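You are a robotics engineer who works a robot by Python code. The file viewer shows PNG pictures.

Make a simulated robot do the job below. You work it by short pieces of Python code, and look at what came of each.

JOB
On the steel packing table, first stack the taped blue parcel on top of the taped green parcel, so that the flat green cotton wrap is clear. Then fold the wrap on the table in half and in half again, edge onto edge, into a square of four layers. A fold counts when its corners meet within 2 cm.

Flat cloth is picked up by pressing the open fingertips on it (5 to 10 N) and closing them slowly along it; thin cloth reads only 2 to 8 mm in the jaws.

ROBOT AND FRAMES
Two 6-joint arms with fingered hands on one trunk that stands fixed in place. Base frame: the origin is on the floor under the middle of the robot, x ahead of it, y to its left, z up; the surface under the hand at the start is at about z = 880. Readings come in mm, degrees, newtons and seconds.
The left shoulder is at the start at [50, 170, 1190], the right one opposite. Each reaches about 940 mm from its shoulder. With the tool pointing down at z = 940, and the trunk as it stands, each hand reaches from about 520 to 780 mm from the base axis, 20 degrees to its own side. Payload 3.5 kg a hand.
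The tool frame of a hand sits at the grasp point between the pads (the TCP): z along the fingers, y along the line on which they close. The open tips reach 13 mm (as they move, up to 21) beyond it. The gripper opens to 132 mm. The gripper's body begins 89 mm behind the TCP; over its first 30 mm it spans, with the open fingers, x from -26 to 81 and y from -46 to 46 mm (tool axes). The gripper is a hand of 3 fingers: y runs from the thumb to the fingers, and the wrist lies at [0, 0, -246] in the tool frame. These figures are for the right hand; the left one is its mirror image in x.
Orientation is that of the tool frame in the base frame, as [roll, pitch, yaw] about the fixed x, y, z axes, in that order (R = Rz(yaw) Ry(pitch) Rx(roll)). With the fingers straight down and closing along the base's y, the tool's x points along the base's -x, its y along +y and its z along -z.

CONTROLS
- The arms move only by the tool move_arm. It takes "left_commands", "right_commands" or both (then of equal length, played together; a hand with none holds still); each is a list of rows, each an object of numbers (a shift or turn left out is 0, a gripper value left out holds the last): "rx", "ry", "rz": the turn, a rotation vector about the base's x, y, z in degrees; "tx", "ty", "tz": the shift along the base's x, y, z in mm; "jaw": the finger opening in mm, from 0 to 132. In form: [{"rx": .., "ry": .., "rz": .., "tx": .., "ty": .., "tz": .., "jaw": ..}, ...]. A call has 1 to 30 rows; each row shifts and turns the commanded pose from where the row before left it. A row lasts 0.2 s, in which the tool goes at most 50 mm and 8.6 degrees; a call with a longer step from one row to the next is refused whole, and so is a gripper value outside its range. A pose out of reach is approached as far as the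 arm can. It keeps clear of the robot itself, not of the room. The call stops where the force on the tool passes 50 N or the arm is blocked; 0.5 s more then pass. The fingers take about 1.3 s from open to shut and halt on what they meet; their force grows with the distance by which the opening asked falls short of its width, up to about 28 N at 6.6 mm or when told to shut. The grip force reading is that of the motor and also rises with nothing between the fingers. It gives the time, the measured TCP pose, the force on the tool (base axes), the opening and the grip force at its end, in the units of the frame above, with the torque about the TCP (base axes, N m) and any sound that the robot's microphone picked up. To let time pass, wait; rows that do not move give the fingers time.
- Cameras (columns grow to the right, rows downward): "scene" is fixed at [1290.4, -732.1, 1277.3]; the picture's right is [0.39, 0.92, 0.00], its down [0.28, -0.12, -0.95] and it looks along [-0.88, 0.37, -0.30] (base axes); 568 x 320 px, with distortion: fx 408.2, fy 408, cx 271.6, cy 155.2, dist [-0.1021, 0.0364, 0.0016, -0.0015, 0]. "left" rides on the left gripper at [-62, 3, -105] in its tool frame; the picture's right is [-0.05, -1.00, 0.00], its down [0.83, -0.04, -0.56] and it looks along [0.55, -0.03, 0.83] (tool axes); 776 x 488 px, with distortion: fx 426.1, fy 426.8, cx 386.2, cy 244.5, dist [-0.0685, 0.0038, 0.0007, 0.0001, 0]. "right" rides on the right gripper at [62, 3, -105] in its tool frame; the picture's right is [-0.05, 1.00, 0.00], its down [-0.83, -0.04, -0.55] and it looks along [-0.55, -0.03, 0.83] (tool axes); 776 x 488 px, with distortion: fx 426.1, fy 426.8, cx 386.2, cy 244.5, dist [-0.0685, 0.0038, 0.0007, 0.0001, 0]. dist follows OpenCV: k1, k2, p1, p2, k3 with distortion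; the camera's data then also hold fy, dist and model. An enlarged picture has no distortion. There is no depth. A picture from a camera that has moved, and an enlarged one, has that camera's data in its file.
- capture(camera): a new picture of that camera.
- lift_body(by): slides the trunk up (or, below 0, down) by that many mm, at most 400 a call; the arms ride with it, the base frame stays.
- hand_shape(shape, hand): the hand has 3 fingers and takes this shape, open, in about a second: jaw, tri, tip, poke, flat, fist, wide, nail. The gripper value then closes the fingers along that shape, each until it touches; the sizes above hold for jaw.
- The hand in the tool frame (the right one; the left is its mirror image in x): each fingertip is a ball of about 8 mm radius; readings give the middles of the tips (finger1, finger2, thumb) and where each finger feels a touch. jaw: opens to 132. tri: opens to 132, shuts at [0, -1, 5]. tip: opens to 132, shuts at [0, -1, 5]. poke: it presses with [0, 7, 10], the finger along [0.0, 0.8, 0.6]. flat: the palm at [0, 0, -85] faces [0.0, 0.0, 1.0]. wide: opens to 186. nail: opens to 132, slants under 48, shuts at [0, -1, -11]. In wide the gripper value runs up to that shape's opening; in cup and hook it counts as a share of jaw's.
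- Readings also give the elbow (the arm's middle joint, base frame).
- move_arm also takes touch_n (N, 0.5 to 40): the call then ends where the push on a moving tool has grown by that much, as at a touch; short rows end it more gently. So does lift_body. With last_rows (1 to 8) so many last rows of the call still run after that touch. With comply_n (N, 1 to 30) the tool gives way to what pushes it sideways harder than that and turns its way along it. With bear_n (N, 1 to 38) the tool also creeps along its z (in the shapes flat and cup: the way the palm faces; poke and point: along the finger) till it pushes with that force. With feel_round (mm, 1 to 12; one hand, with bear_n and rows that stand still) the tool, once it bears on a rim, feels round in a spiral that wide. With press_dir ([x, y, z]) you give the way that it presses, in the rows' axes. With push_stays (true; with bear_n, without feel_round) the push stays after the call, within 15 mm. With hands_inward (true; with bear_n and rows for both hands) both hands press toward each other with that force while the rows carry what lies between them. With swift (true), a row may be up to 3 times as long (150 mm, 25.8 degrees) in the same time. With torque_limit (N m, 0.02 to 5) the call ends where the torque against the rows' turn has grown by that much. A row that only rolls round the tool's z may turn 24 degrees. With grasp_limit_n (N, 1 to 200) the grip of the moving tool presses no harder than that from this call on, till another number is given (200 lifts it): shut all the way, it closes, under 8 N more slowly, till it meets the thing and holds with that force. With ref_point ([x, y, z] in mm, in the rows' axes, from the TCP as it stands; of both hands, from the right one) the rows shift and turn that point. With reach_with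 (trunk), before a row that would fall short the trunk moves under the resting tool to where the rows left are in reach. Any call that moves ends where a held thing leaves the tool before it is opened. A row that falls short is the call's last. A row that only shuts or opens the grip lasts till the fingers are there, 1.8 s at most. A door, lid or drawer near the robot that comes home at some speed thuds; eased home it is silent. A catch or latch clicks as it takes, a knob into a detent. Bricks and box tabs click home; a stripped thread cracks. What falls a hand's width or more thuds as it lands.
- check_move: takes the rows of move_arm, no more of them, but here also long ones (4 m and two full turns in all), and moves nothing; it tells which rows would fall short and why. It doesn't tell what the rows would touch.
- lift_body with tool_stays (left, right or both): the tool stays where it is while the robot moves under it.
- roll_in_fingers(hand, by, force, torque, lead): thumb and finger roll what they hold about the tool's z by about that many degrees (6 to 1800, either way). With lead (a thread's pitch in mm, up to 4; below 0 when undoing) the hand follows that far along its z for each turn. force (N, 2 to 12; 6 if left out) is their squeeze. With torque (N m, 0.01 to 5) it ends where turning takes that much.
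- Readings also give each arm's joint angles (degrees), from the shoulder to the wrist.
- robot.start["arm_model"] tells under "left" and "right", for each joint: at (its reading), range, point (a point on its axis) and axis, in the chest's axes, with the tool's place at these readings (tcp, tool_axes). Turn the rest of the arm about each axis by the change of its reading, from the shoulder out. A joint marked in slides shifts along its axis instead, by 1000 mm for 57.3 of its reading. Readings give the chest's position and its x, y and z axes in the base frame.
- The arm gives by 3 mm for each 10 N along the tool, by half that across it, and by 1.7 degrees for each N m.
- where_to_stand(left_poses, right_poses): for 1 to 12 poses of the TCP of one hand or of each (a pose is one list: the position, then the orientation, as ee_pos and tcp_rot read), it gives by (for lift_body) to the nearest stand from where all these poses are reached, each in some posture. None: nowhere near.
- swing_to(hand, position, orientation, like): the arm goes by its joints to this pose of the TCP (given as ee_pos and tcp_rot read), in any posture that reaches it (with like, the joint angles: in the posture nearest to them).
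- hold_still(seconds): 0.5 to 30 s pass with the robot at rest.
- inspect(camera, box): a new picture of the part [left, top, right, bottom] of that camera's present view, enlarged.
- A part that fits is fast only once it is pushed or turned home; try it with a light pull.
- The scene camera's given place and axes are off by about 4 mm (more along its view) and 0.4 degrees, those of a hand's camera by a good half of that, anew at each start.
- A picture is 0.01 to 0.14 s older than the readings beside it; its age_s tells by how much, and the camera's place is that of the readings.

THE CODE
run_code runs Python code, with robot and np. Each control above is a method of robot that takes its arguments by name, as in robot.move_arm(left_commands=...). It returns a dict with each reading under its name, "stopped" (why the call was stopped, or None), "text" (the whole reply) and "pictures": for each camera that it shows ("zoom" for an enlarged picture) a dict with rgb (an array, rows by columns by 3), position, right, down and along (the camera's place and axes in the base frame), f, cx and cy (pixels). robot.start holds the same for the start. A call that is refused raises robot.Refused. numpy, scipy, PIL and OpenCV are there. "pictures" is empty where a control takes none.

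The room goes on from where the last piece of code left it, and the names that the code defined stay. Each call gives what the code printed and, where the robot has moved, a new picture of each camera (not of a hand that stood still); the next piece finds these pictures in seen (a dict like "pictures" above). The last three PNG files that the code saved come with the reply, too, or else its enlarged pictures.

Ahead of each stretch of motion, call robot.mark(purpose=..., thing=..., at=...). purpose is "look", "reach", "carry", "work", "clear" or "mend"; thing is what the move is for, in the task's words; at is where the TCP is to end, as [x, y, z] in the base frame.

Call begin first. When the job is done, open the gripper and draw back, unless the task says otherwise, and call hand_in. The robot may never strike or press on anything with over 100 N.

Request:
begin()

```text
The code runs in /workdir/runs/start0.
t: 0.0
left_ee_pos: [658.8, -13.7, 1122.1]
left_tcp_rot: [179.9, -0.1, 180.0]
left_wrist_force: [-0.8, -0.5, 0.3]
left_moment: [0.01, 0.0, 0.02]
left_opening: 131.8
left_finger_force: 0.1
left_shape: jaw
left_fingertips: [[-12.1, 74.3, 5.0], [11.9, 74.0, 5.0], [0.6, -75.1, 5.1]]
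left_joint angles: [-16.7, 105.9, 0.0, 13.7, 0.0, -105.9, 106.7]
left_elbow: [565.0, 18.3, 1340.1]
right_ee_pos: [399.1, -495.5, 1144.6]
right_tcp_rot: [-180.0, 0.0, -179.8]
right_wrist_force: [0.4, -0.1, 0.2]
right_moment: [0.01, 0.01, -0.01]
right_opening: 132.0
right_finger_force: 0.0
right_shape: jaw
right_fingertips: [[12.7, 74.3, 4.2], [-11.7, 73.7, 5.8], [-0.7, -75.0, 3.4]]
right_joint angles: [43.0, 113.0, 0.0, 5.6, -0.1, -113.0, -133.0]
right_elbow: [332.6, -428.3, 1353.9]
trunk travel left (down, up): [-675.0, 35.0]
chest position: [1.2, -1.6, 1187.2]
chest axes: [[1.0, 0.0002, -0.0009], [-0.0002, 1.0, 0.0006], [0.0009, -0.0006, 1.0]]
at 0 s; pictures: scene, right, left
```

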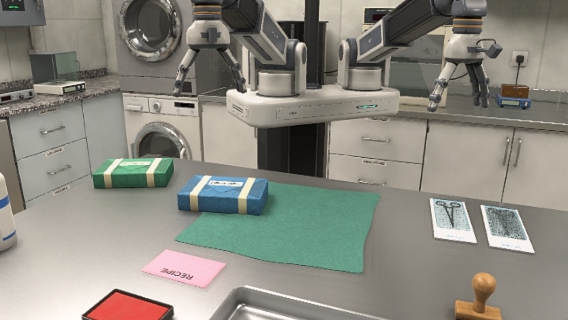

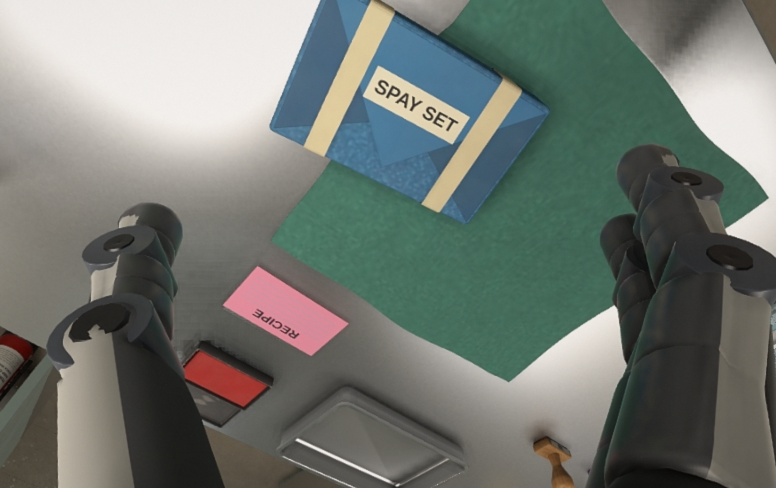

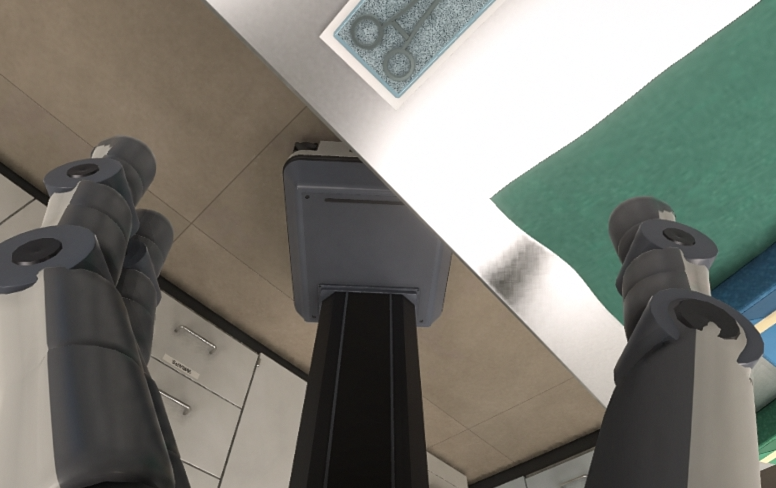

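```python
import json
s=robot.start
print({k:(v if k not in('pictures','text') else None) for k,v in s.items()})
for k,p in s['pictures'].items():
    print(k,{a:(b if a!='rgb' else b.shape) for a,b in p.items()})
r=robot.inspect(camera='scene',box=[70,130,290,254])
print({a:(b if a!='rgb' else b.shape) for a,b in r['pictures']['zoom'].items()})
r2=robot.inspect(camera='scene',box=[160,155,400,290])
```

```text
{'stopped': None, 'text': None, 't': 0.0, 'left_ee_pos': [658.8, -13.7, 1122.1], 'left_tcp_rot': [179.9, -0.1, 180.0], 'left_wrist_force': [-0.8, -0.5, 0.3], 'left_moment': [0.01, 0.0, 0.02], 'left_opening': 131.8, 'left_finger_force': 0.1, 'left_shape': 'jaw', 'left_fingertips': [[-12.1, 74.3, 5.0], [11.9, 74.0, 5.0], [0.6, -75.1, 5.1]], 'left_joint angles': [-16.7, 105.9, 0.0, 13.7, 0.0, -105.9, 106.7], 'left_elbow': [565.0, 18.3, 1340.1], 'right_ee_pos': [399.1, -495.5, 1144.6], 'right_tcp_rot': [-180.0, 0.0, -179.8], 'right_wrist_force': [0.4, -0.1, 0.2], 'right_moment': [0.01, 0.01, -0.01], 'right_opening': 132.0, 'right_finger_force': 0.0, 'right_shape': 'jaw', 'right_fingertips': [[12.7, 74.3, 4.2], [-11.7, 73.7, 5.8], [-0.7, -75.0, 3.4]], 'right_joint angles': [43.0, 113.0, 0.0, 5.6, -0.1, -113.0, -133.0], 'right_elbow': [332.6, -428.3, 1353.9], 'trunk travel left (down, up)': [-675.0, 35.0], 'chest position': [1.2, -1.6, 1187.2], 'chest axes': [[1.0, 0.0002, -0.0009], [-0.0002, 1.0, 0.0006], [0.0009, -0.0006, 1.0]], 'pictures': None, 'arm_model': {'left': {'at': [-16.68, 105.92, 0.0, 13.71, -0.02, -105.9, 106.7], 'range': [[-107.0, 107.0], [38.0, 138.0], [0.0, 0.0], [0.0, 16.0], [-164.0, 164.0], [-115.0, 115.0], [-172.0, 172.0]], 'point': [[49.1, 170.7, -129.3], [49.0, 170.8, 0.7], [325.2, 88.0, 83.3], [564.0, 16.5, 154.7], [564.0, 16.5, 154.7], [656.1,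 -11.1, 182.2], [656.2, -11.1, 117.2]], 'axis': [[-0.0009, 0.0006, 1.0], [-0.2871, -0.9579, 0.0004], [0.0, 0.0, 0.0], [0.9209, -0.2759, 0.2753], [-0.9209, 0.2759, -0.2753], [-0.2869, -0.9579, 0.0], [-0.0014, 0.0004, 1.0]], 'slides': [False, False, False, True, False, False, False], 'tcp': [656.5, -11.2, -64.2], 'tool_axes': [[-1.0, -0.0005, -0.0014], [-0.0005, 1.0, -0.0004], [0.0014, -0.0004, -1.0]]}, 'right': {'at': [42.97, 113.03, 0.0, 5.56, -0.06, -112.98, -133.04], 'range': [[-107.0, 107.0], [38.0, 138.0], [0.0, 0.0], [0.0, 16.0], [-164.0, 164.0], [-115.0, 115.0], [-172.0, 172.0]], 'point': [[49.1, -169.3, -129.1], [49.0, -169.2, 0.9], [250.9, -357.4, 118.6], [329.7, -430.8, 164.5], [329.7, -430.8, 164.5], [397.0, -493.5, 203.7], [397.0, -493.6, 138.7]], 'axis': [[0.0009, -0.0006, -1.0], [-0.6816, -0.7317, -0.0001], [0.0, 0.0, 0.0], [0.6731, -0.627, 0.3922], [0.6731, -0.627, 0.3922], [-0.6819, -0.7315, 0.0008], [0.0009, -0.0019, -1.0]], 'slides': [False, False, False, True, False, False, False], 'tcp': [397.2, -493.9, -42.7], 'tool_axes': [[-1.0, -0.0008, -0.0009], [-0.0008, 1.0, -0.0019], [0.0009, -0.0019, -1.0]]}}}
scene {'position': array([1290.4, -732.1, 1277.3]), 'right': array([0.3902, 0.9207, 0.    ]), 'down': array([ 0.2787, -0.1181, -0.9531]), 'along': array([-0.8775,  0.3719, -0.3027]), 'f': 408.2, 'cx': 271.6, 'cy': 155.2, 'fy': 408.0, 'dist': array([-0.1021,  0.0364,  0.0016, -0.0015,  0.    ]), 'model': 'radial', 'age_s': 0.062, 'rgb': (320, 568, 3)}
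right {'position': array([ 338. , -493.2, 1249.8]), 'right': array([ 0.0502,  0.9987, -0.0014]), 'down': array([ 0.8308, -0.0409,  0.555 ]), 'along': array([ 0.5543, -0.029 , -0.8318]), 'f': 426.1, 'cx': 386.2, 'cy': 244.5, 'fy': 426.8, 'dist': array([-0.0685,  0.0038,  0.0007,  0.0001,  0.    ]), 'model': 'radial', 'age_s': 0.075, 'rgb': (488, 776, 3)}
left {'position': array([ 720.7,   -9.2, 1228.2]), 'right': array([ 0.0525, -0.9986, -0.0012]), 'down': array([-0.8302, -0.0444,  0.5558]), 'along': array([-0.5551, -0.0282, -0.8314]), 'f': 426.1, 'cx': 386.2, 'cy': 244.5, 'fy': 426.8, 'dist': array([-0.0685,  0.0038,  0.0007,  0.0001,  0.    ]), 'model': 'radial', 'age_s': 0.065, 'rgb': (488, 776, 3)}
{'position': array([1290.4, -732.1, 1277.3]), 'right': array([0.3902, 0.9207, 0.    ]), 'down': array([ 0.2787, -0.1181, -0.9531]), 'along': array([-0.8775,  0.3719, -0.3027]), 'f': 1023.3, 'cx': 520.0, 'cy': 64.9, 'age_s': 0.062, 'rgb': (319, 568, 3)}
at 0 s; pictures: 002_zoom.png, 003_zoom.png
```

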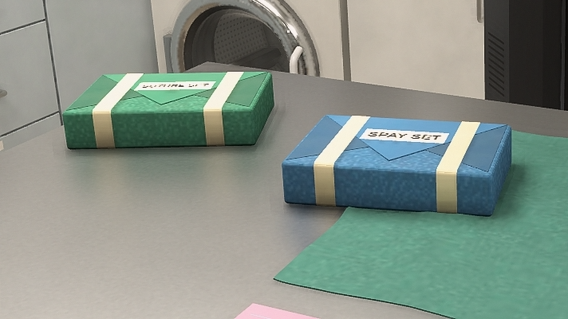

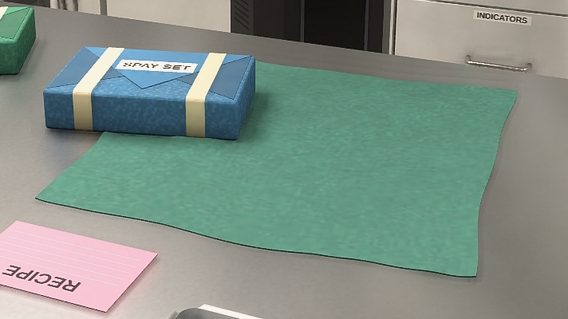

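```python
import cv2, numpy as np
from PIL import Image
from scipy.spatial.transform import Rotation as Rot
np.set_printoptions(precision=1,suppress=True)
def ray(p,u,v):
    f=p['f'];fy=p.get('fy',f)
    K=np.array([[f,0,p['cx']],[0,fy,p['cy']],[0,0,1.]])
    d=np.array(p['dist'],float) if p.get('dist') is not None else np.zeros(5)
    xy=cv2.undistortPointsIter(np.array([[[u,v]]],float),K,d,None,None,(3,50,1e-9))[0,0]
    w=xy[0]*np.array(p['right'])+xy[1]*np.array(p['down'])+np.array(p['along'])
    return np.array(p['position'],float),w/np.linalg.norm(w)
def onz(p,u,v,z):
    o,d=ray(p,u,v);return o+d*(z-o[2])/d[2]
def tri(*obs):
    A=np.zeros((3,3));b=np.zeros(3);R=[]
    for p,u,v in obs:
        o,d=ray(p,u,v);M=np.eye(3)-np.outer(d,d);A+=M;b+=M@o;R.append((o,M))
    x=np.linalg.solve(A,b)
    return x,[round(float(np.linalg.norm(M@(x-o))),1) for o,M in R]
def proj(p,X):
    X=np.atleast_2d(np.array(X,float))-p['position']
    c=np.stack([X@p['right'],X@p['down'],X@p['along']],1)
    f=p['f'];fy=p.get('fy',f)
    K=np.array([[f,0,p['cx']],[0,fy,p['cy']],[0,0,1.]])
    d=np.array(p['dist'],float) if p.get('dist') is not None else np.zeros(5)
    return cv2.projectPoints(c,np.zeros(3),np.zeros(3),K,d)[0][:,0]
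def ortho(p,z,x0,x1,y0,y1,s=1.5,name=None,grid=50):
    # picture: up=+x, left=+y
    H=int((x1-x0)*s);W=int((y1-y0)*s)
    xs=x1-(np.arange(H)+.5)/s; ys=y1-(np.arange(W)+.5)/s
    X,Y=np.meshgrid(xs,ys,indexing='ij')
    P=np.stack([X.ravel(),Y.ravel(),np.full(X.size,z)],1)
    c=P-p['position'];zz=c@p['along'];a=(c@p['right'])/zz;b=(c@p['down'])/zz
    d=p.get('dist'); d=np.zeros(5) if d is None else d
    r2=a*a+b*b;k=1+d[0]*r2+d[1]*r2*r2+d[4]*r2**3
    u=(a*k+2*d[2]*a*b+d[3]*(r2+2*a*a))*p['f']+p['cx'];v=(b*k+d[2]*(r2+2*b*b)+2*d[3]*a*b)*p.get('fy',p['f'])+p['cy']
    bad=(zz<=0)|(r2>2);u[bad]=-9;v[bad]=-9
    im=cv2.remap(np.ascontiguousarray(p['rgb']),u.reshape(H,W).astype('f4'),v.reshape(H,W).astype('f4'),cv2.INTER_CUBIC)
    if grid:
        ov=im.copy()
        for x in range(int(np.ceil(x0/grid))*grid,int(x1),grid):
            r=int((x1-x)*s);cv2.line(ov,(0,r),(W,r),(255,255,0),1);cv2.putText(im,str(x),(2,r-2),0,.4,(255,0,0),1);cv2.putText(ov,str(x),(2,r-2),0,.4,(255,0,0),1)
        for y in range(int(np.ceil(y0/grid))*grid,int(y1),grid):
            r=int((y1-y)*s);cv2.line(ov,(r,0),(r,H),(255,255,0),1);cv2.putText(im,str(y),(r+2,10),0,.4,(255,0,0),1);cv2.putText(ov,str(y),(r+2,10),0,.4,(255,0,0),1)
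        im=cv2.addWeighted(im,.7,ov,.3,0)
    if name: Image.fromarray(im).save(name)
    return im
S0=robot.start['pictures']
z1=r['pictures']['zoom'];z2=r2['pictures']['zoom']
print('cloth near-right(far from robot)',tri((z2,36,198),(S0['right'],272,241)))
print('cloth far',tri((z2,477,276),(S0['right'],508,381)))
print('cloth left',tri((z2,517,91),(S0['right'],769,198),(S0['left'],491,198)))
print('blue top',tri((z1,283,163),(S0['right'],270,127)))
print('blue top',tri((z1,495,175),(S0['right'],467,222)))
print('blue top',tri((z1,510,125),(S0['right'],549,111)))
a=robot.inspect(camera='right',box=[240,0,580,240])['pictures']['zoom']
b=robot.inspect(camera='scene',box=[85,145,185,200])['pictures']['zoom']
c=robot.inspect(camera='scene',box=[172,165,277,222])['pictures']['zoom']
```

```text
cloth near-right(far from robot) (array([ 572.7, -628.8,  881.4]), [4.4, 4.4])
cloth far (array([ 807.3, -357.1,  882.3]), [2.8, 2.8])
cloth left (array([ 542.8, -116.6,  881.9]), [5.1, 3.3, 3.3])
blue top (array([ 440.6, -595.1,  920.3]), [4.0, 4.0])
blue top (array([ 535.6, -433.2,  920.9]), [2.3, 2.3])
blue top (array([ 436.5, -377. ,  924.4]), [3.7, 3.7])
at 0 s; pictures: 004_zoom.png, 005_zoom.png, 006_zoom.png
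```

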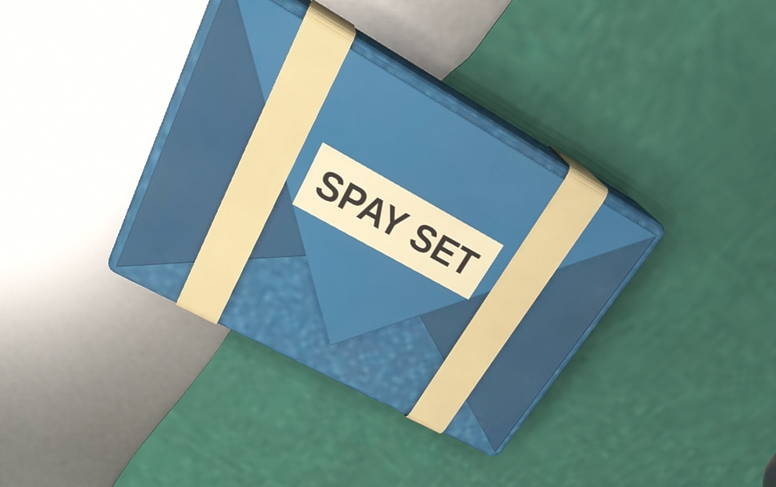

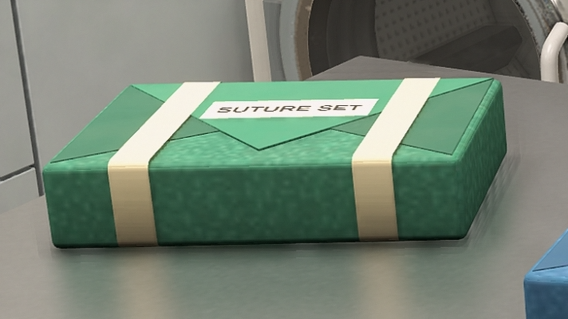

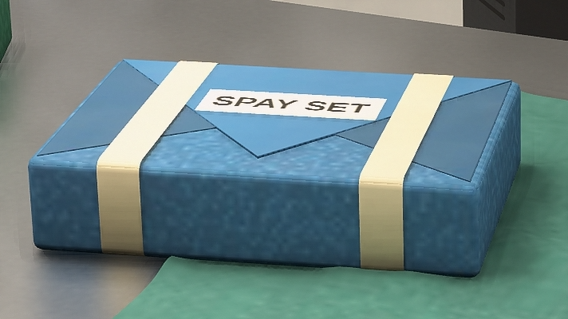

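```python
ortho(S0['scene'],881,100,950,-900,100,s=1,name='o_scene.png')
ortho(S0['right'],881,100,950,-900,100,s=1,name='o_right.png')
ortho(S0['left'],881,100,950,-900,100,s=1,name='o_left.png')
for n,(p,u,v) in dict(A=(z2,36,198),A2=(S0['right'],272,241),B=(z2,477,276),B2=(S0['right'],508,381),C=(z2,517,91),C2=(S0['right'],769,198),C3=(S0['left'],491,198)).items():
    print(n,onz(p,u,v,881))
print('blue')
for uv in [(108,268),(498,457),(663,229)]: print(onz(a,*uv,922))
for uv in [(29,162),(476,187),(518,83),(123,58)]: print('top',onz(c,*uv,922))
for uv in [(35,250),(475,279)]: print('bot',onz(c,*uv,881))
print('green')
for uv in [(44,167),(460,162),(500,79),(131,84)]: print('top',onz(b,*uv,922))
for uv in [(53,248),(465,240)]: print('bot',onz(b,*uv,880))
```

```text
A [ 569.4 -632.7  881. ]
A2 [ 573.5 -624.5  881. ]
B [ 807.1 -359.5  881. ]
B2 [ 811.4 -353.7  881. ]
C [ 539.9 -120.7  881. ]
C2 [ 545.6 -111.   881. ]
C3 [ 545.2 -114.3  881. ]
blue
[ 442.2 -591.4  922. ]
[ 538.5 -430.4  922. ]
[ 437.6 -372.   922. ]
top [ 440.9 -599.8  922. ]
top [ 536.3 -439.8  922. ]
top [ 435.8 -380.   922. ]
top [ 334.3 -536.7  922. ]
bot [ 438.  -599.6  881. ]
bot [ 535.2 -440.1  881. ]
green
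top [ 226.1 -777.8  922. ]
top [ 293.5 -601.8  922. ]
top [ 176.  -563.1  922. ]
top [ 111.2 -737.2  922. ]
bot [ 219.8 -779.1  880. ]
bot [ 284.5 -601.4  880. ]
at 0 s; pictures: o_scene.png, o_right.png, o_left.png
```

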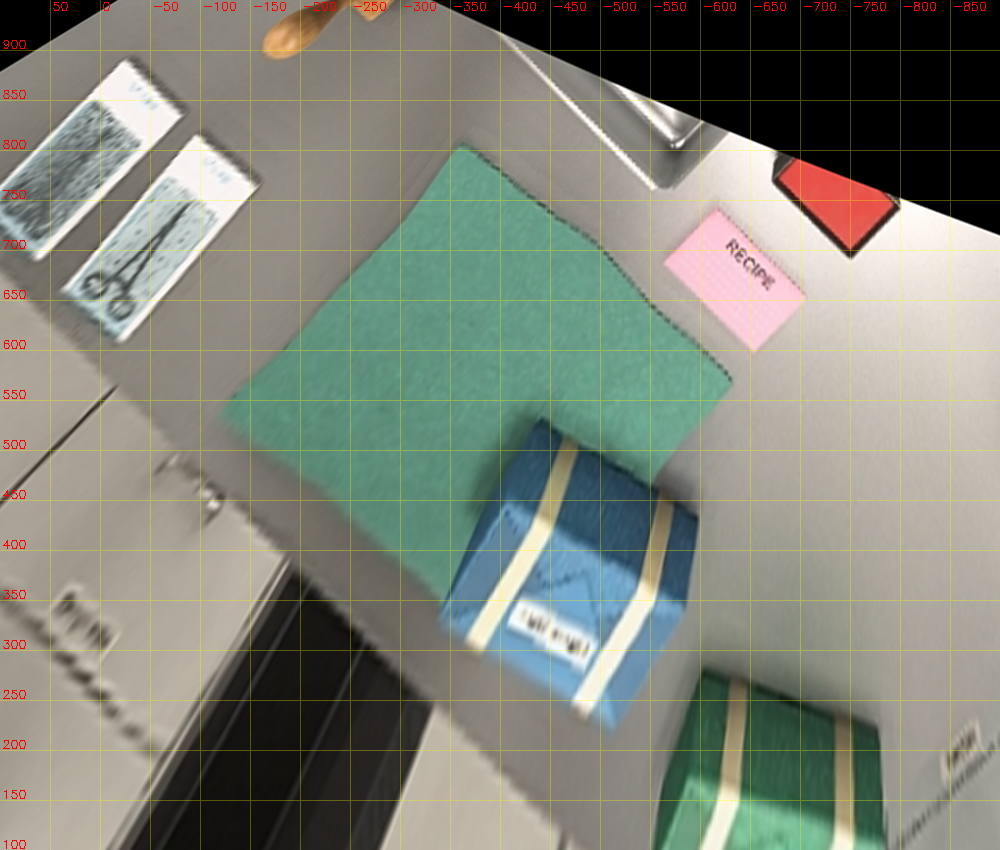

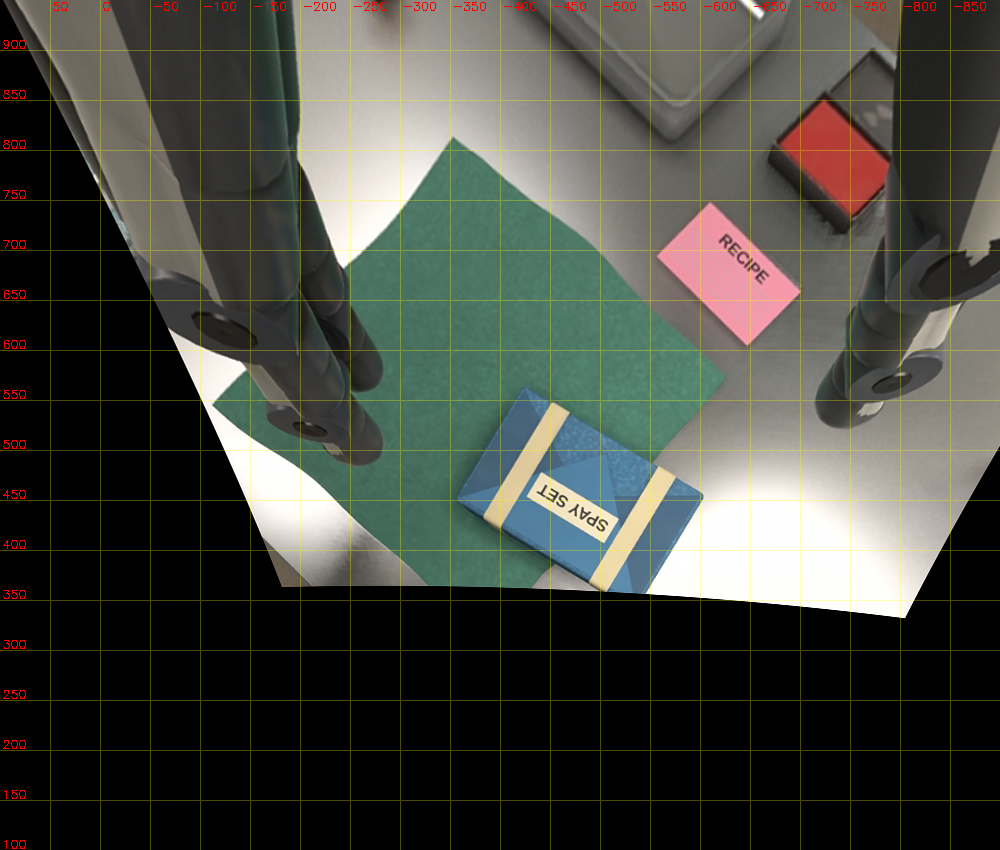

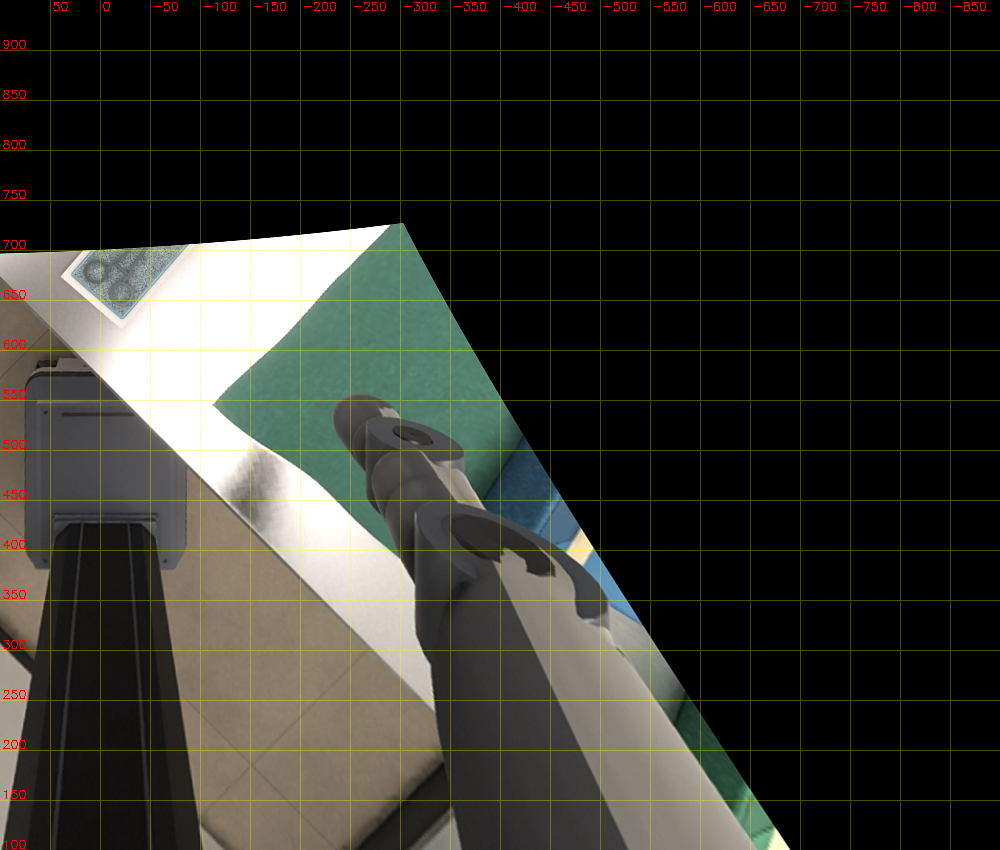

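```python
from scipy.spatial.transform import Slerp
ST={'last':robot.start}
def upd(r):
    ST['last']=r; return r
def pose(h,r=None):
    r=r or ST['last']
    return np.array(r[h+'_ee_pos'],float),Rot.from_euler('xyz',r[h+'_tcp_rot'],degrees=True)
def Rdown(yang,tilt=0,tdir=0):
    # fingers down, tool y toward base angle yang; then fingers lean by tilt toward base angle tdir
    a=np.radians(yang);y=np.array([np.cos(a),np.sin(a),0]);z=np.array([0,0,-1.]);x=np.cross(y,z)
    R=Rot.from_matrix(np.stack([x,y,z],1))
    d=np.array([np.cos(np.radians(tdir)),np.sin(np.radians(tdir)),0])
    return Rot.from_rotvec(np.cross(z,d)*np.radians(tilt))*R
def torows(p0,R0,PS,RS,JS=None):
    rows=[]
    for i,(p,R) in enumerate(zip(PS,RS)):
        d=np.array(p)-p0;rv=(R*R0.inv()).as_rotvec(degrees=True)
        row=dict(tx=float(d[0]),ty=float(d[1]),tz=float(d[2]),rx=float(rv[0]),ry=float(rv[1]),rz=float(rv[2]))
        if JS is not None and JS[i] is not None: row['jaw']=float(JS[i])
        rows.append(row);p0=np.array(p,float);R0=R
    return rows
def ease(n,k=.5):
    t=np.arange(1,n+1)/n
    return (1-k)*t+k*(.5-.5*np.cos(np.pi*t))
def line(h,p1,R1=None,n=None,jaw=None,step=40,astep=7,k=.3,start=None):
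    p0,R0=start or pose(h);R1=R0 if R1 is None else R1;p1=np.array(p1,float)
    ang=np.degrees((R1*R0.inv()).magnitude())
    n=n or max(1,int(np.ceil(max(np.linalg.norm(p1-p0)/step,ang/astep))))
    t=ease(n,k);sl=Slerp([0,1],Rot.concatenate([R0,R1]))
    return torows(p0,R0,[p0+(p1-p0)*x for x in t],[sl(min(x,1)) for x in t],[jaw]*n)
def show(r,hs=('left','right')):
    print('t',r.get('t'),'stopped',r.get('stopped'))
    for h in hs:
        print(h,*[f"{k}={r.get(h+'_'+k)}" for k in('ee_pos','tcp_rot','wrist_force','opening','finger_force','fingertips','joint angles')])
    ex=[k for k in r if k not in robot.start]
    for k in ex: print(k,r[k])
blue=np.array([439.5,-482.]);Rb=Rdown(-30.8)
rows=line('right',[*blue,990],Rb)
print(len(rows));print(robot.check_move(right_commands=rows+[dict(tz=-85),dict(tz=80),dict(tx=-236,ty=-179,rz=10),dict(tz=-40)])['text'])
```

```text
18
every row is in reach
right fingertips at the last pose, as now bent (base frame): [[276.0, -675.0, 941.0], [267.0, -698.0, 941.0], [132.0, -633.0, 942.0]]
at 0 s; pictures: scene
```

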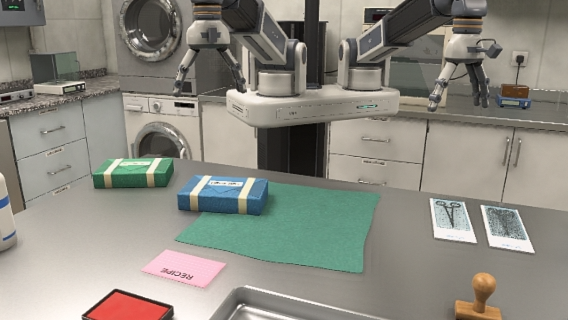

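```python
robot.mark(purpose='reach',thing='taped blue parcel',at=[439.5,-482,905])
r=upd(robot.hand_shape(shape='wide',hand='right'));show(r,['right'])
r=upd(robot.move_arm(right_commands=line('right',[*blue,990],Rb,jaw=165)));show(r,['right'])
```

```text
t 0.9 stopped None
right ee_pos=[399.1, -496.0, 1144.2] tcp_rot=[-180.0, -0.1, -179.9] wrist_force=[-0.8, -0.2, -1.0] opening=185.5 finger_force=0.0 fingertips=[[11.8, 101.5, -12.2], [-11.7, 101.9, -11.9], [0.7, -100.6, -14.9]] joint angles=[43.0, 113.0, 0.0, 5.6, -0.1, -113.0, -133.1]
t 5.7 stopped None
right ee_pos=[438.4, -482.4, 992.4] tcp_rot=[-179.8, 0.1, 59.0] wrist_force=[0.5, 0.6, 0.1] opening=164.9 finger_force=0.0 fingertips=[[12.0, 91.0, -5.0], [-12.6, 90.7, -5.9], [-0.8, -91.0, -7.0]] joint angles=[38.7, 95.8, 0.0, 4.6, -0.3, -96.0, -7.7]
right joints allow a turn about the tool's z of [180.0, -160.0]
at 6 s; pictures: scene, right
```

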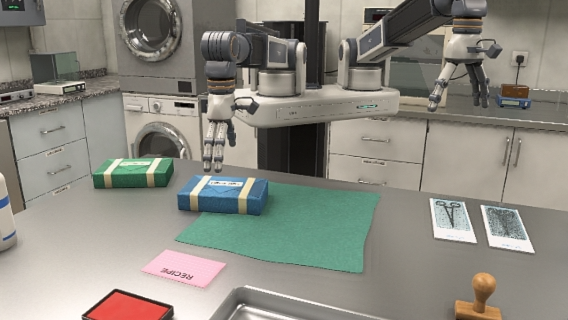

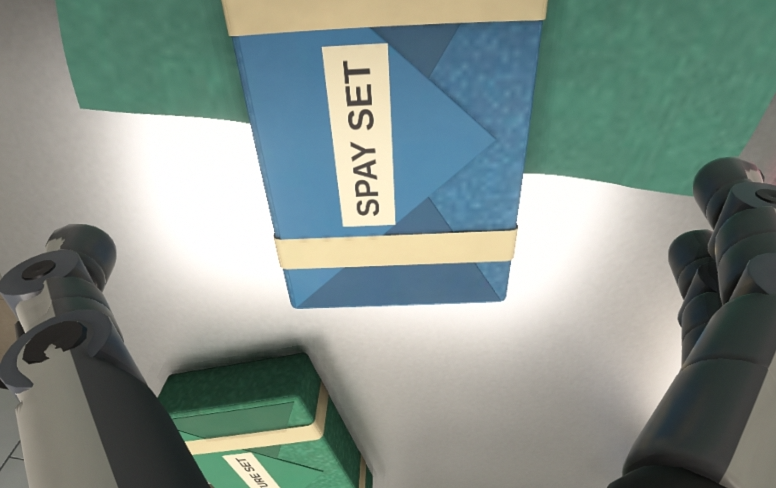

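```python
P1=dict(seen);pr=P1['right']
print('D',onz(pr,80,108,881))
print('tri label corners',tri((pr,322,46),(a,503,244)),tri((pr,387,43),(a,470,299)),tri((pr,342,226),(a,323,143)),tri((pr,395,224),(a,292,205)))
for uv in [(293,308),(506,301),(229,36),(546,20)]: print(onz(pr,*uv,921))
g=robot.inspect(camera='right',box=[140,330,400,488])['pictures']['zoom']
ortho(pr,921,80,600,-800,-350,s=2,name='o1.png')
```

```text
D [ 306.8 -390.   881. ]
tri label corners (array([ 439. , -436.8,  928.7]), [1.7, 1.7]) (array([ 459.5, -449. ,  931.9]), [1.8, 1.8]) (array([ 398.8, -503.2,  929.5]), [1.0, 1.0]) (array([ 419.9, -515.9,  929.8]), [0.8, 0.8])
[ 340.3 -535.1  921. ]
[ 441.2 -596.2  921. ]
[ 410.9 -415.3  921. ]
[ 513.9 -477.8  921. ]
at 6 s; pictures: o1.png
```

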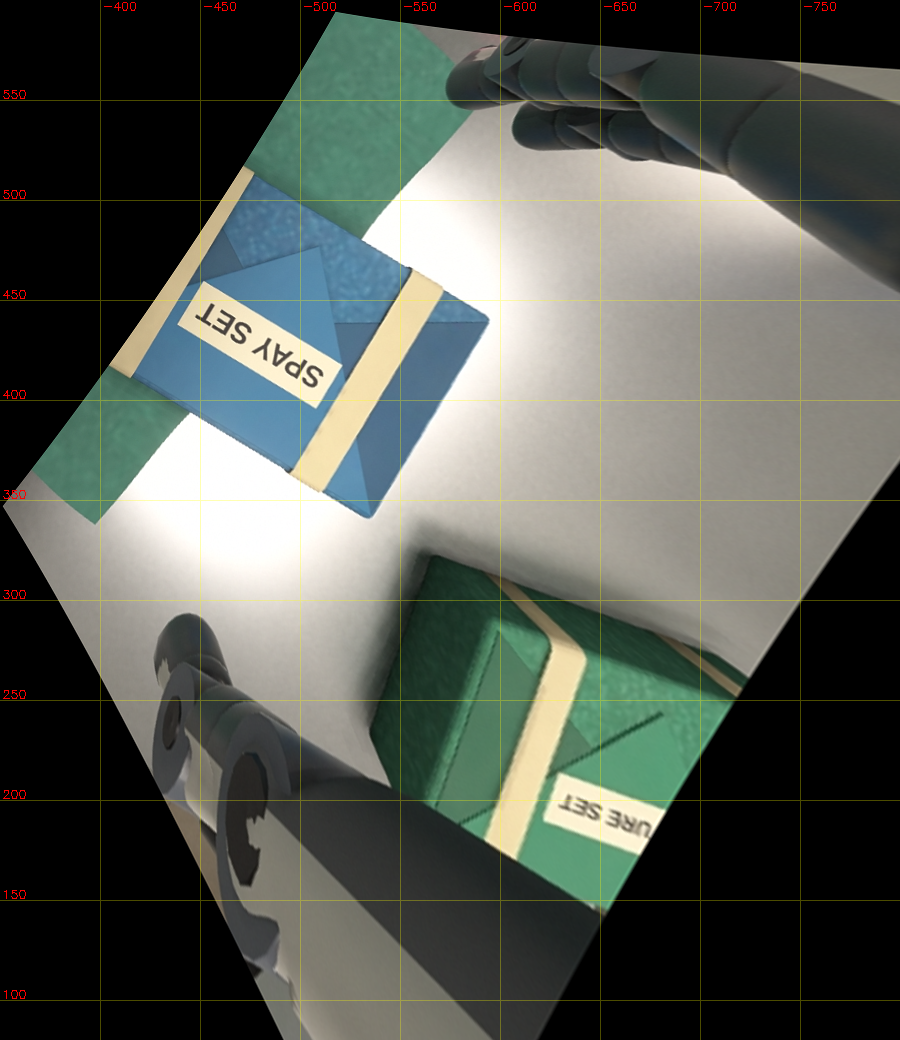

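```python
Rb=Rdown(-31.1)
rows=line('right',[439.5,-483.5,905],Rb,n=4,jaw=150,k=.7)
r=upd(robot.move_arm(right_commands=rows));show(r,['right'])
r=upd(robot.move_arm(right_commands=[dict(jaw=105)],grasp_limit_n=20));show(r,['right'])
print(r['text'])
```

```text
t 6.9 stopped None
right ee_pos=[439.7, -483.6, 903.4] tcp_rot=[-180.0, 0.2, 59.0] wrist_force=[0.3, -0.2, -0.8] opening=148.3 finger_force=0.0 fingertips=[[12.1, 79.0, 1.3], [-11.7, 79.7, 1.8], [0.0, -79.9, -0.3]] joint angles=[38.8, 85.6, 0.0, 4.6, -0.2, -85.5, -7.7]
right joints allow a turn about the tool's z of [180.0, -160.0]
t 8.5 stopped None
right ee_pos=[439.6, -483.3, 903.7] tcp_rot=[179.8, 0.2, 59.1] wrist_force=[-1.4, 1.6, 1.6] opening=114.3 finger_force=20.5 fingertips=[[11.5, 61.0, 5.7], [-12.0, 61.0, 6.1], [-0.4, -65.9, 6.7]] joint angles=[38.8, 85.7, 0.0, 4.5, -0.1, -85.4, -7.7]
left_mean force [-0.04, 0.1, -0.06]
right_mean force [-0.4, 0.24, 0.4]
right_touch [[12.0, 54.4, 5.8], [-11.1, 55.3, 6.2], [-0.3, -57.7, -18.5]]
right joints allow a turn about the tool's z of [180.0, -160.0]
t: 8.5
left_ee_pos: [658.7, -13.9, 1121.8]
left_tcp_rot: [179.9, -0.2, 180.0]
left_wrist_force: [0.1, -1.1, -0.1]
left_mean force: [-0.04, 0.1, -0.06]
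left_moment: [0.0, -0.02, -0.03]
left_opening: 131.8
left_finger_force: 0.0
left_shape: jaw
left_fingertips: [[-12.1, 74.3, 5.0], [11.9, 74.0, 5.0], [0.6, -75.1, 5.1]]
left_joint angles: [-16.7, 105.9, 0.0, 13.7, 0.0, -105.9, 106.7]
left_elbow: [565.9, 16.1, 1344.2]
right_ee_pos: [439.6, -483.3, 903.7]
right_tcp_rot: [179.8, 0.2, 59.1]
right_wrist_force: [-1.4, 1.6, 1.6]
right_mean force: [-0.4, 0.24, 0.4]
right_moment: [-0.11, -0.08, -0.01]
right_opening: 114.3
right_finger_force: 20.5
right_shape: wide
right_fingertips: [[11.5, 61.0, 5.7], [-12.0, 61.0, 6.1], [-0.4, -65.9, 6.7]]
right_touch: [[12.0, 54.4, 5.8], [-11.1, 55.3, 6.2], [-0.3, -57.7, -18.5]]
right_joint angles: [38.8, 85.7, 0.0, 4.5, -0.1, -85.4, -7.7]
right_elbow: [358.7, -418.9, 1159.9]
right joints allow a turn about the tool's z of: [180.0, -160.0]
trunk travel left (down, up): [-675.0, 35.0]
chest position: [1.1, -1.4, 1187.2]
chest axes: [[1.0, 0.0, -0.0008], [0.0, 1.0, 0.0005], [0.0008, -0.0005, 1.0]]
at 9 s; pictures: scene, right
```

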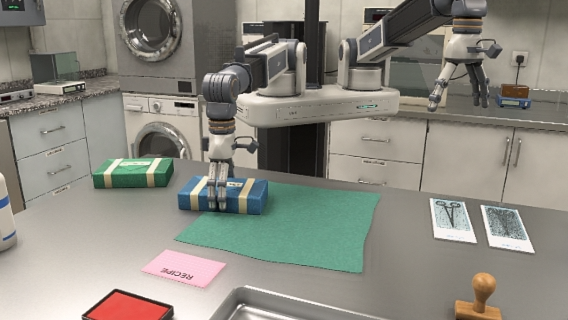

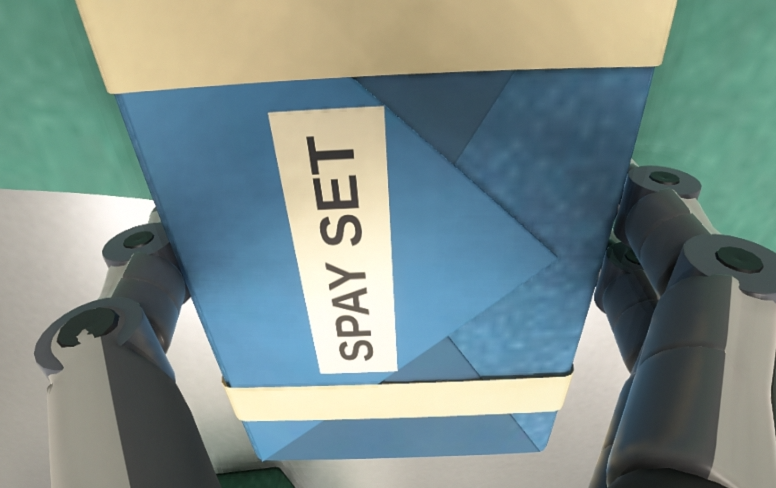

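```python
from scipy.interpolate import PchipInterpolator
def path(h,wps,n=None,step=35,astep=6.5,k=.5,jaw=None,start=None):
    # smooth path through waypoints [(pos,Rot)]
    p0,R0=start or pose(h)
    P=np.array([p0]+[np.array(w[0],float) for w in wps]);Rs=[R0]+[w[1] for w in wps]
    seg=[max(np.linalg.norm(P[i+1]-P[i])/step,np.degrees((Rs[i+1]*Rs[i].inv()).magnitude())/astep,1e-3) for i in range(len(wps))]
    T=np.r_[0,np.cumsum(seg)];n=n or int(np.ceil(T[-1]*1.05))
    f=PchipInterpolator(T,P);sl=Slerp(T,Rot.concatenate(Rs))
    t=np.clip(ease(n,k)*T[-1],0,T[-1])
    js=jaw if isinstance(jaw,(list,np.ndarray)) else [jaw]*n
    return torows(p0,R0,[f(x) for x in t],[sl(x) for x in t],js)
def mx(rows):
    return len(rows),max(np.linalg.norm([w.get(k,0) for k in('tx','ty','tz')]) for w in rows),max(np.linalg.norm([w.get(k,0) for k in('rx','ry','rz')]) for w in rows)
Rg=Rdown(-20.3);green=np.array([203.,-660.5])
rows=path('right',[([438,-484.5,945],Rb),([405,-510,980],Rdown(-29.5)),([235,-636,980],Rdown(-21.5)),([*green,965],Rg)],step=28)
print(mx(rows))
robot.mark(purpose='carry',thing='taped blue parcel',at=[203,-660.5,945])
r=upd(robot.move_arm(right_commands=rows));show(r,['right'])
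zz=robot.inspect(camera='scene',box=[75,120,195,200])['pictures']['zoom']
```

```text
(14, np.float64(33.299428249207416), np.float64(1.210078313044278))
t 11.9 stopped None
right ee_pos=[204.2, -660.9, 964.4] tcp_rot=[-179.9, -0.5, 69.3] wrist_force=[0.0, -0.8, -6.6] opening=111.6 finger_force=20.1 fingertips=[[11.8, 58.8, 7.1], [-12.2, 59.3, 7.4], [-0.1, -67.6, 4.1]] joint angles=[72.8, 92.5, 0.0, 5.4, 0.2, -92.9, -52.2]
right_touch [[11.9, 54.3, 6.6], [-11.6, 53.4, 6.4], [-0.5, -59.1, -19.3]]
right joints allow a turn about the tool's z of [220.0, -120.0]
at 12 s; pictures: scene, right, 017_zoom.png
```

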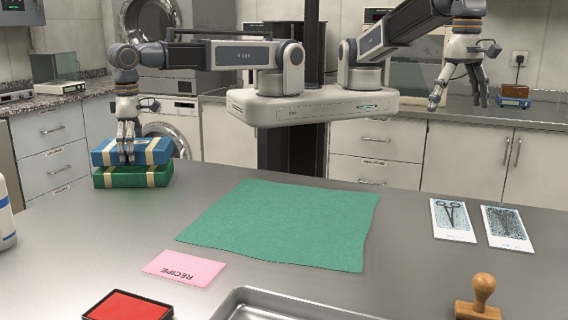

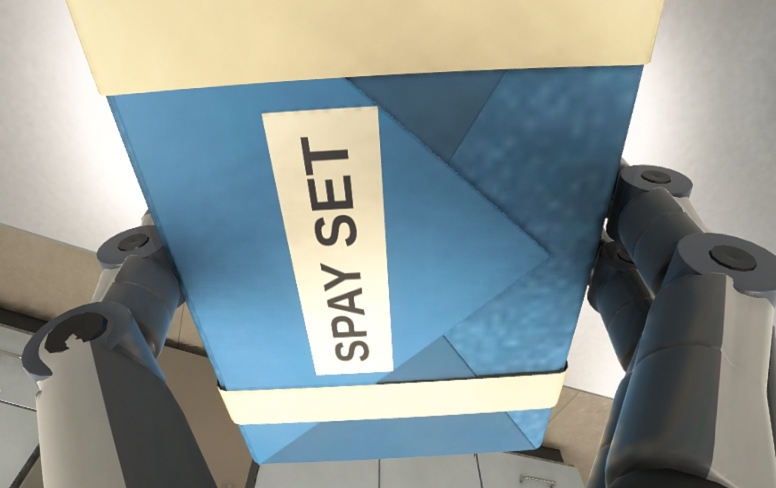

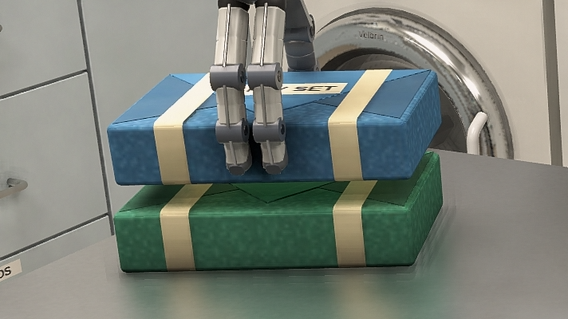

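```python
zz=robot.inspect(camera='scene',box=[85,132,181,192])['pictures']['zoom']
```

```text
at 12 s; pictures: 019_zoom.png
```

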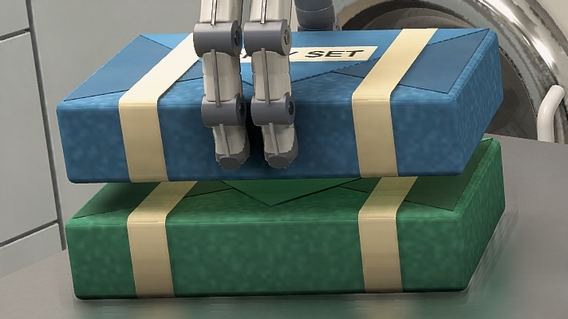

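```python
for n,uv,z in [('bl bot L',(68,182),941.5),('bl bot R',(460,176),941.5),('bl top L',(56,107),983),('bl top R',(458,100),983),('bl top RB',(494,30),983),('bl top LB',(137,35),983),
               ('gr bot L',(76,299),880),('gr bot R',(466,291),880),('gr top L',(65,224),921.5),('gr top R',(462,218),921.5),('gr top RB',(499,139),921.5)]:
    print(n,onz(zz,*uv,z))
```

```text
bl bot L [ 224.1 -774.8  941.5]
bl bot R [ 288.6 -600.   941.5]
bl top L [ 237.5 -774.8  983. ]
bl top R [ 299.6 -599.5  983. ]
bl top RB [ 177.4 -561.5  983. ]
bl top LB [ 114.3 -736.3  983. ]
gr bot L [ 219.9 -778.8  880. ]
gr bot R [ 283.9 -601.1  880. ]
gr top L [ 226.9 -778.6  921.5]
gr top R [ 292.9 -601.3  921.5]
gr top RB [ 174.7 -562.9  921.5]
at 12 s; pictures: none, as the robot has not moved
```

```python
rows=[dict(tx=-2.5,ty=-1,tz=-7),dict(tx=-1.5,ty=-0.7,tz=-6),dict(tz=-4),dict(tz=-3),dict(tz=-3),dict(tz=-2),dict(tz=-2)]
r=upd(robot.move_arm(right_commands=rows,touch_n=5));show(r,['right'])
```

```text
t 13.8 stopped stopped in row 6 (right hand): the force on the tool changed by as much as was asked; the commanded pose now lies on the row's line, as far along as the tool got
right ee_pos=[200.2, -660.4, 947.9] tcp_rot=[179.8, -0.4, 69.5] wrist_force=[-0.6, 0.0, -2.0] opening=111.1 finger_force=20.0 fingertips=[[11.9, 58.1, 8.2], [-12.0, 57.3, 6.9], [-0.1, -67.6, 4.1]] joint angles=[73.3, 90.6, 0.0, 5.3, 0.4, -90.8, -52.7]
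right_touch [[12.3, 52.0, 6.5], [-10.9, 52.7, 6.6], [-0.4, -58.9, -18.2]]
right joints allow a turn about the tool's z of [220.0, -120.0]
stopped in row 6 (right hand) the force on the tool changed by as much as was asked; the commanded pose now lies on the row's line, as far along as the tool got
at 14 s; pictures: scene, right
```

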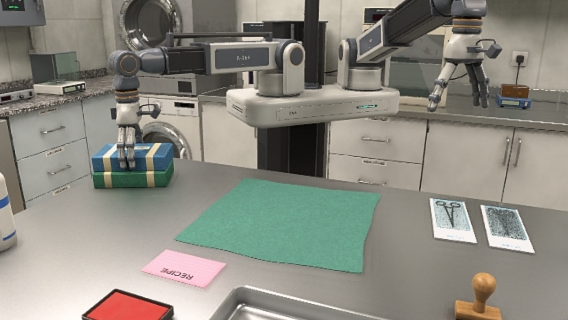

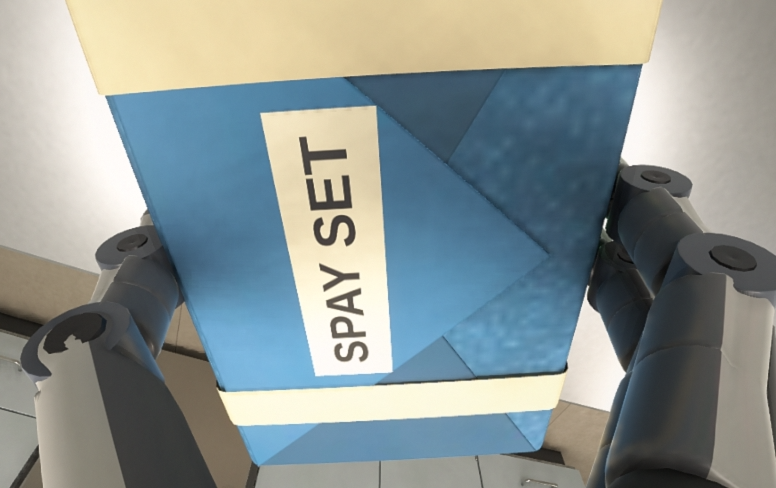

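```python
robot.mark(purpose='clear',thing='taped blue parcel',at=[200,-660,1020])
rows=[dict(tz=-0.7,jaw=125),dict(jaw=155),dict(tz=12),dict(tz=25),dict(tz=25),dict(tz=12)]
r=upd(robot.move_arm(right_commands=rows));show(r,['right'])
zz=robot.inspect(camera='scene',box=[80,130,186,195])['pictures']['zoom']
zc=robot.inspect(camera='scene',box=[165,160,395,285])['pictures']['zoom']
```

```text
t 16.9 stopped None
right ee_pos=[200.3, -660.7, 1020.5] tcp_rot=[-179.8, -0.4, 69.4] wrist_force=[0.8, -0.6, 0.8] opening=153.3 finger_force=0.0 fingertips=[[12.1, 85.1, -0.6], [-12.2, 85.1, -1.6], [0.3, -86.8, -3.6]] joint angles=[73.2, 98.7, 0.0, 5.7, 0.2, -99.1, -52.6]
right joints allow a turn about the tool's z of [220.0, -120.0]
at 17 s; pictures: scene, right, 023_zoom.png, 024_zoom.png
```

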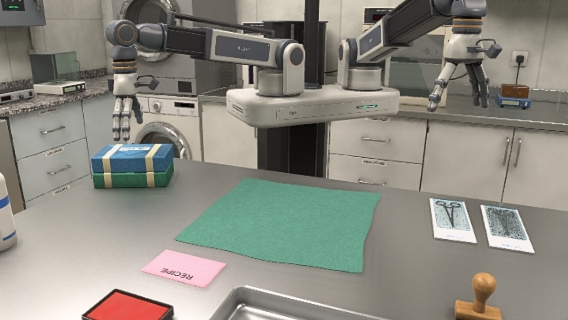

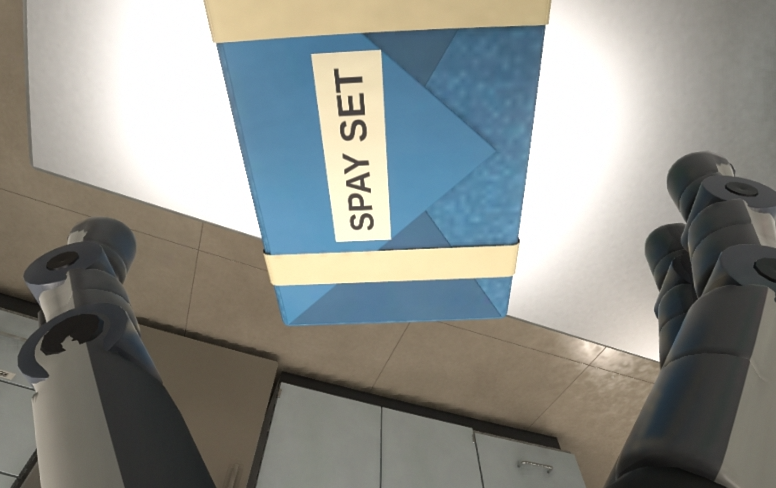

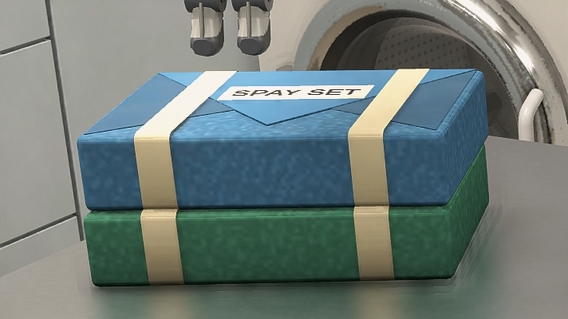

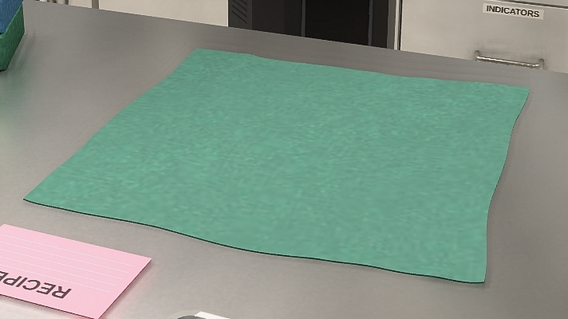

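```python
for n,uv in dict(A=(23,200),B=(485,282),C=(528,89),D=(196,49)).items(): print(n,onz(zc,*uv,881))
e1=robot.inspect(camera='scene',box=[170,215,270,271])['pictures']['zoom']
e2=robot.inspect(camera='scene',box=[280,225,380,281])['pictures']['zoom']
ortho(zc,881,270,850,-660,-80,s=1.6,name='o2.png')
Image.fromarray(e1['rgb']).resize((1136,638),Image.LANCZOS).save('e1.png');Image.fromarray(e2['rgb']).resize((1136,638),Image.LANCZOS).save('e2.png')
```

```text
A [ 568.6 -633.5  881. ]
B [ 806.7 -360.5  881. ]
C [ 541.7 -122.6  881. ]
D [ 303.  -394.5  881. ]
at 17 s; pictures: o2.png, e1.png, e2.png
```

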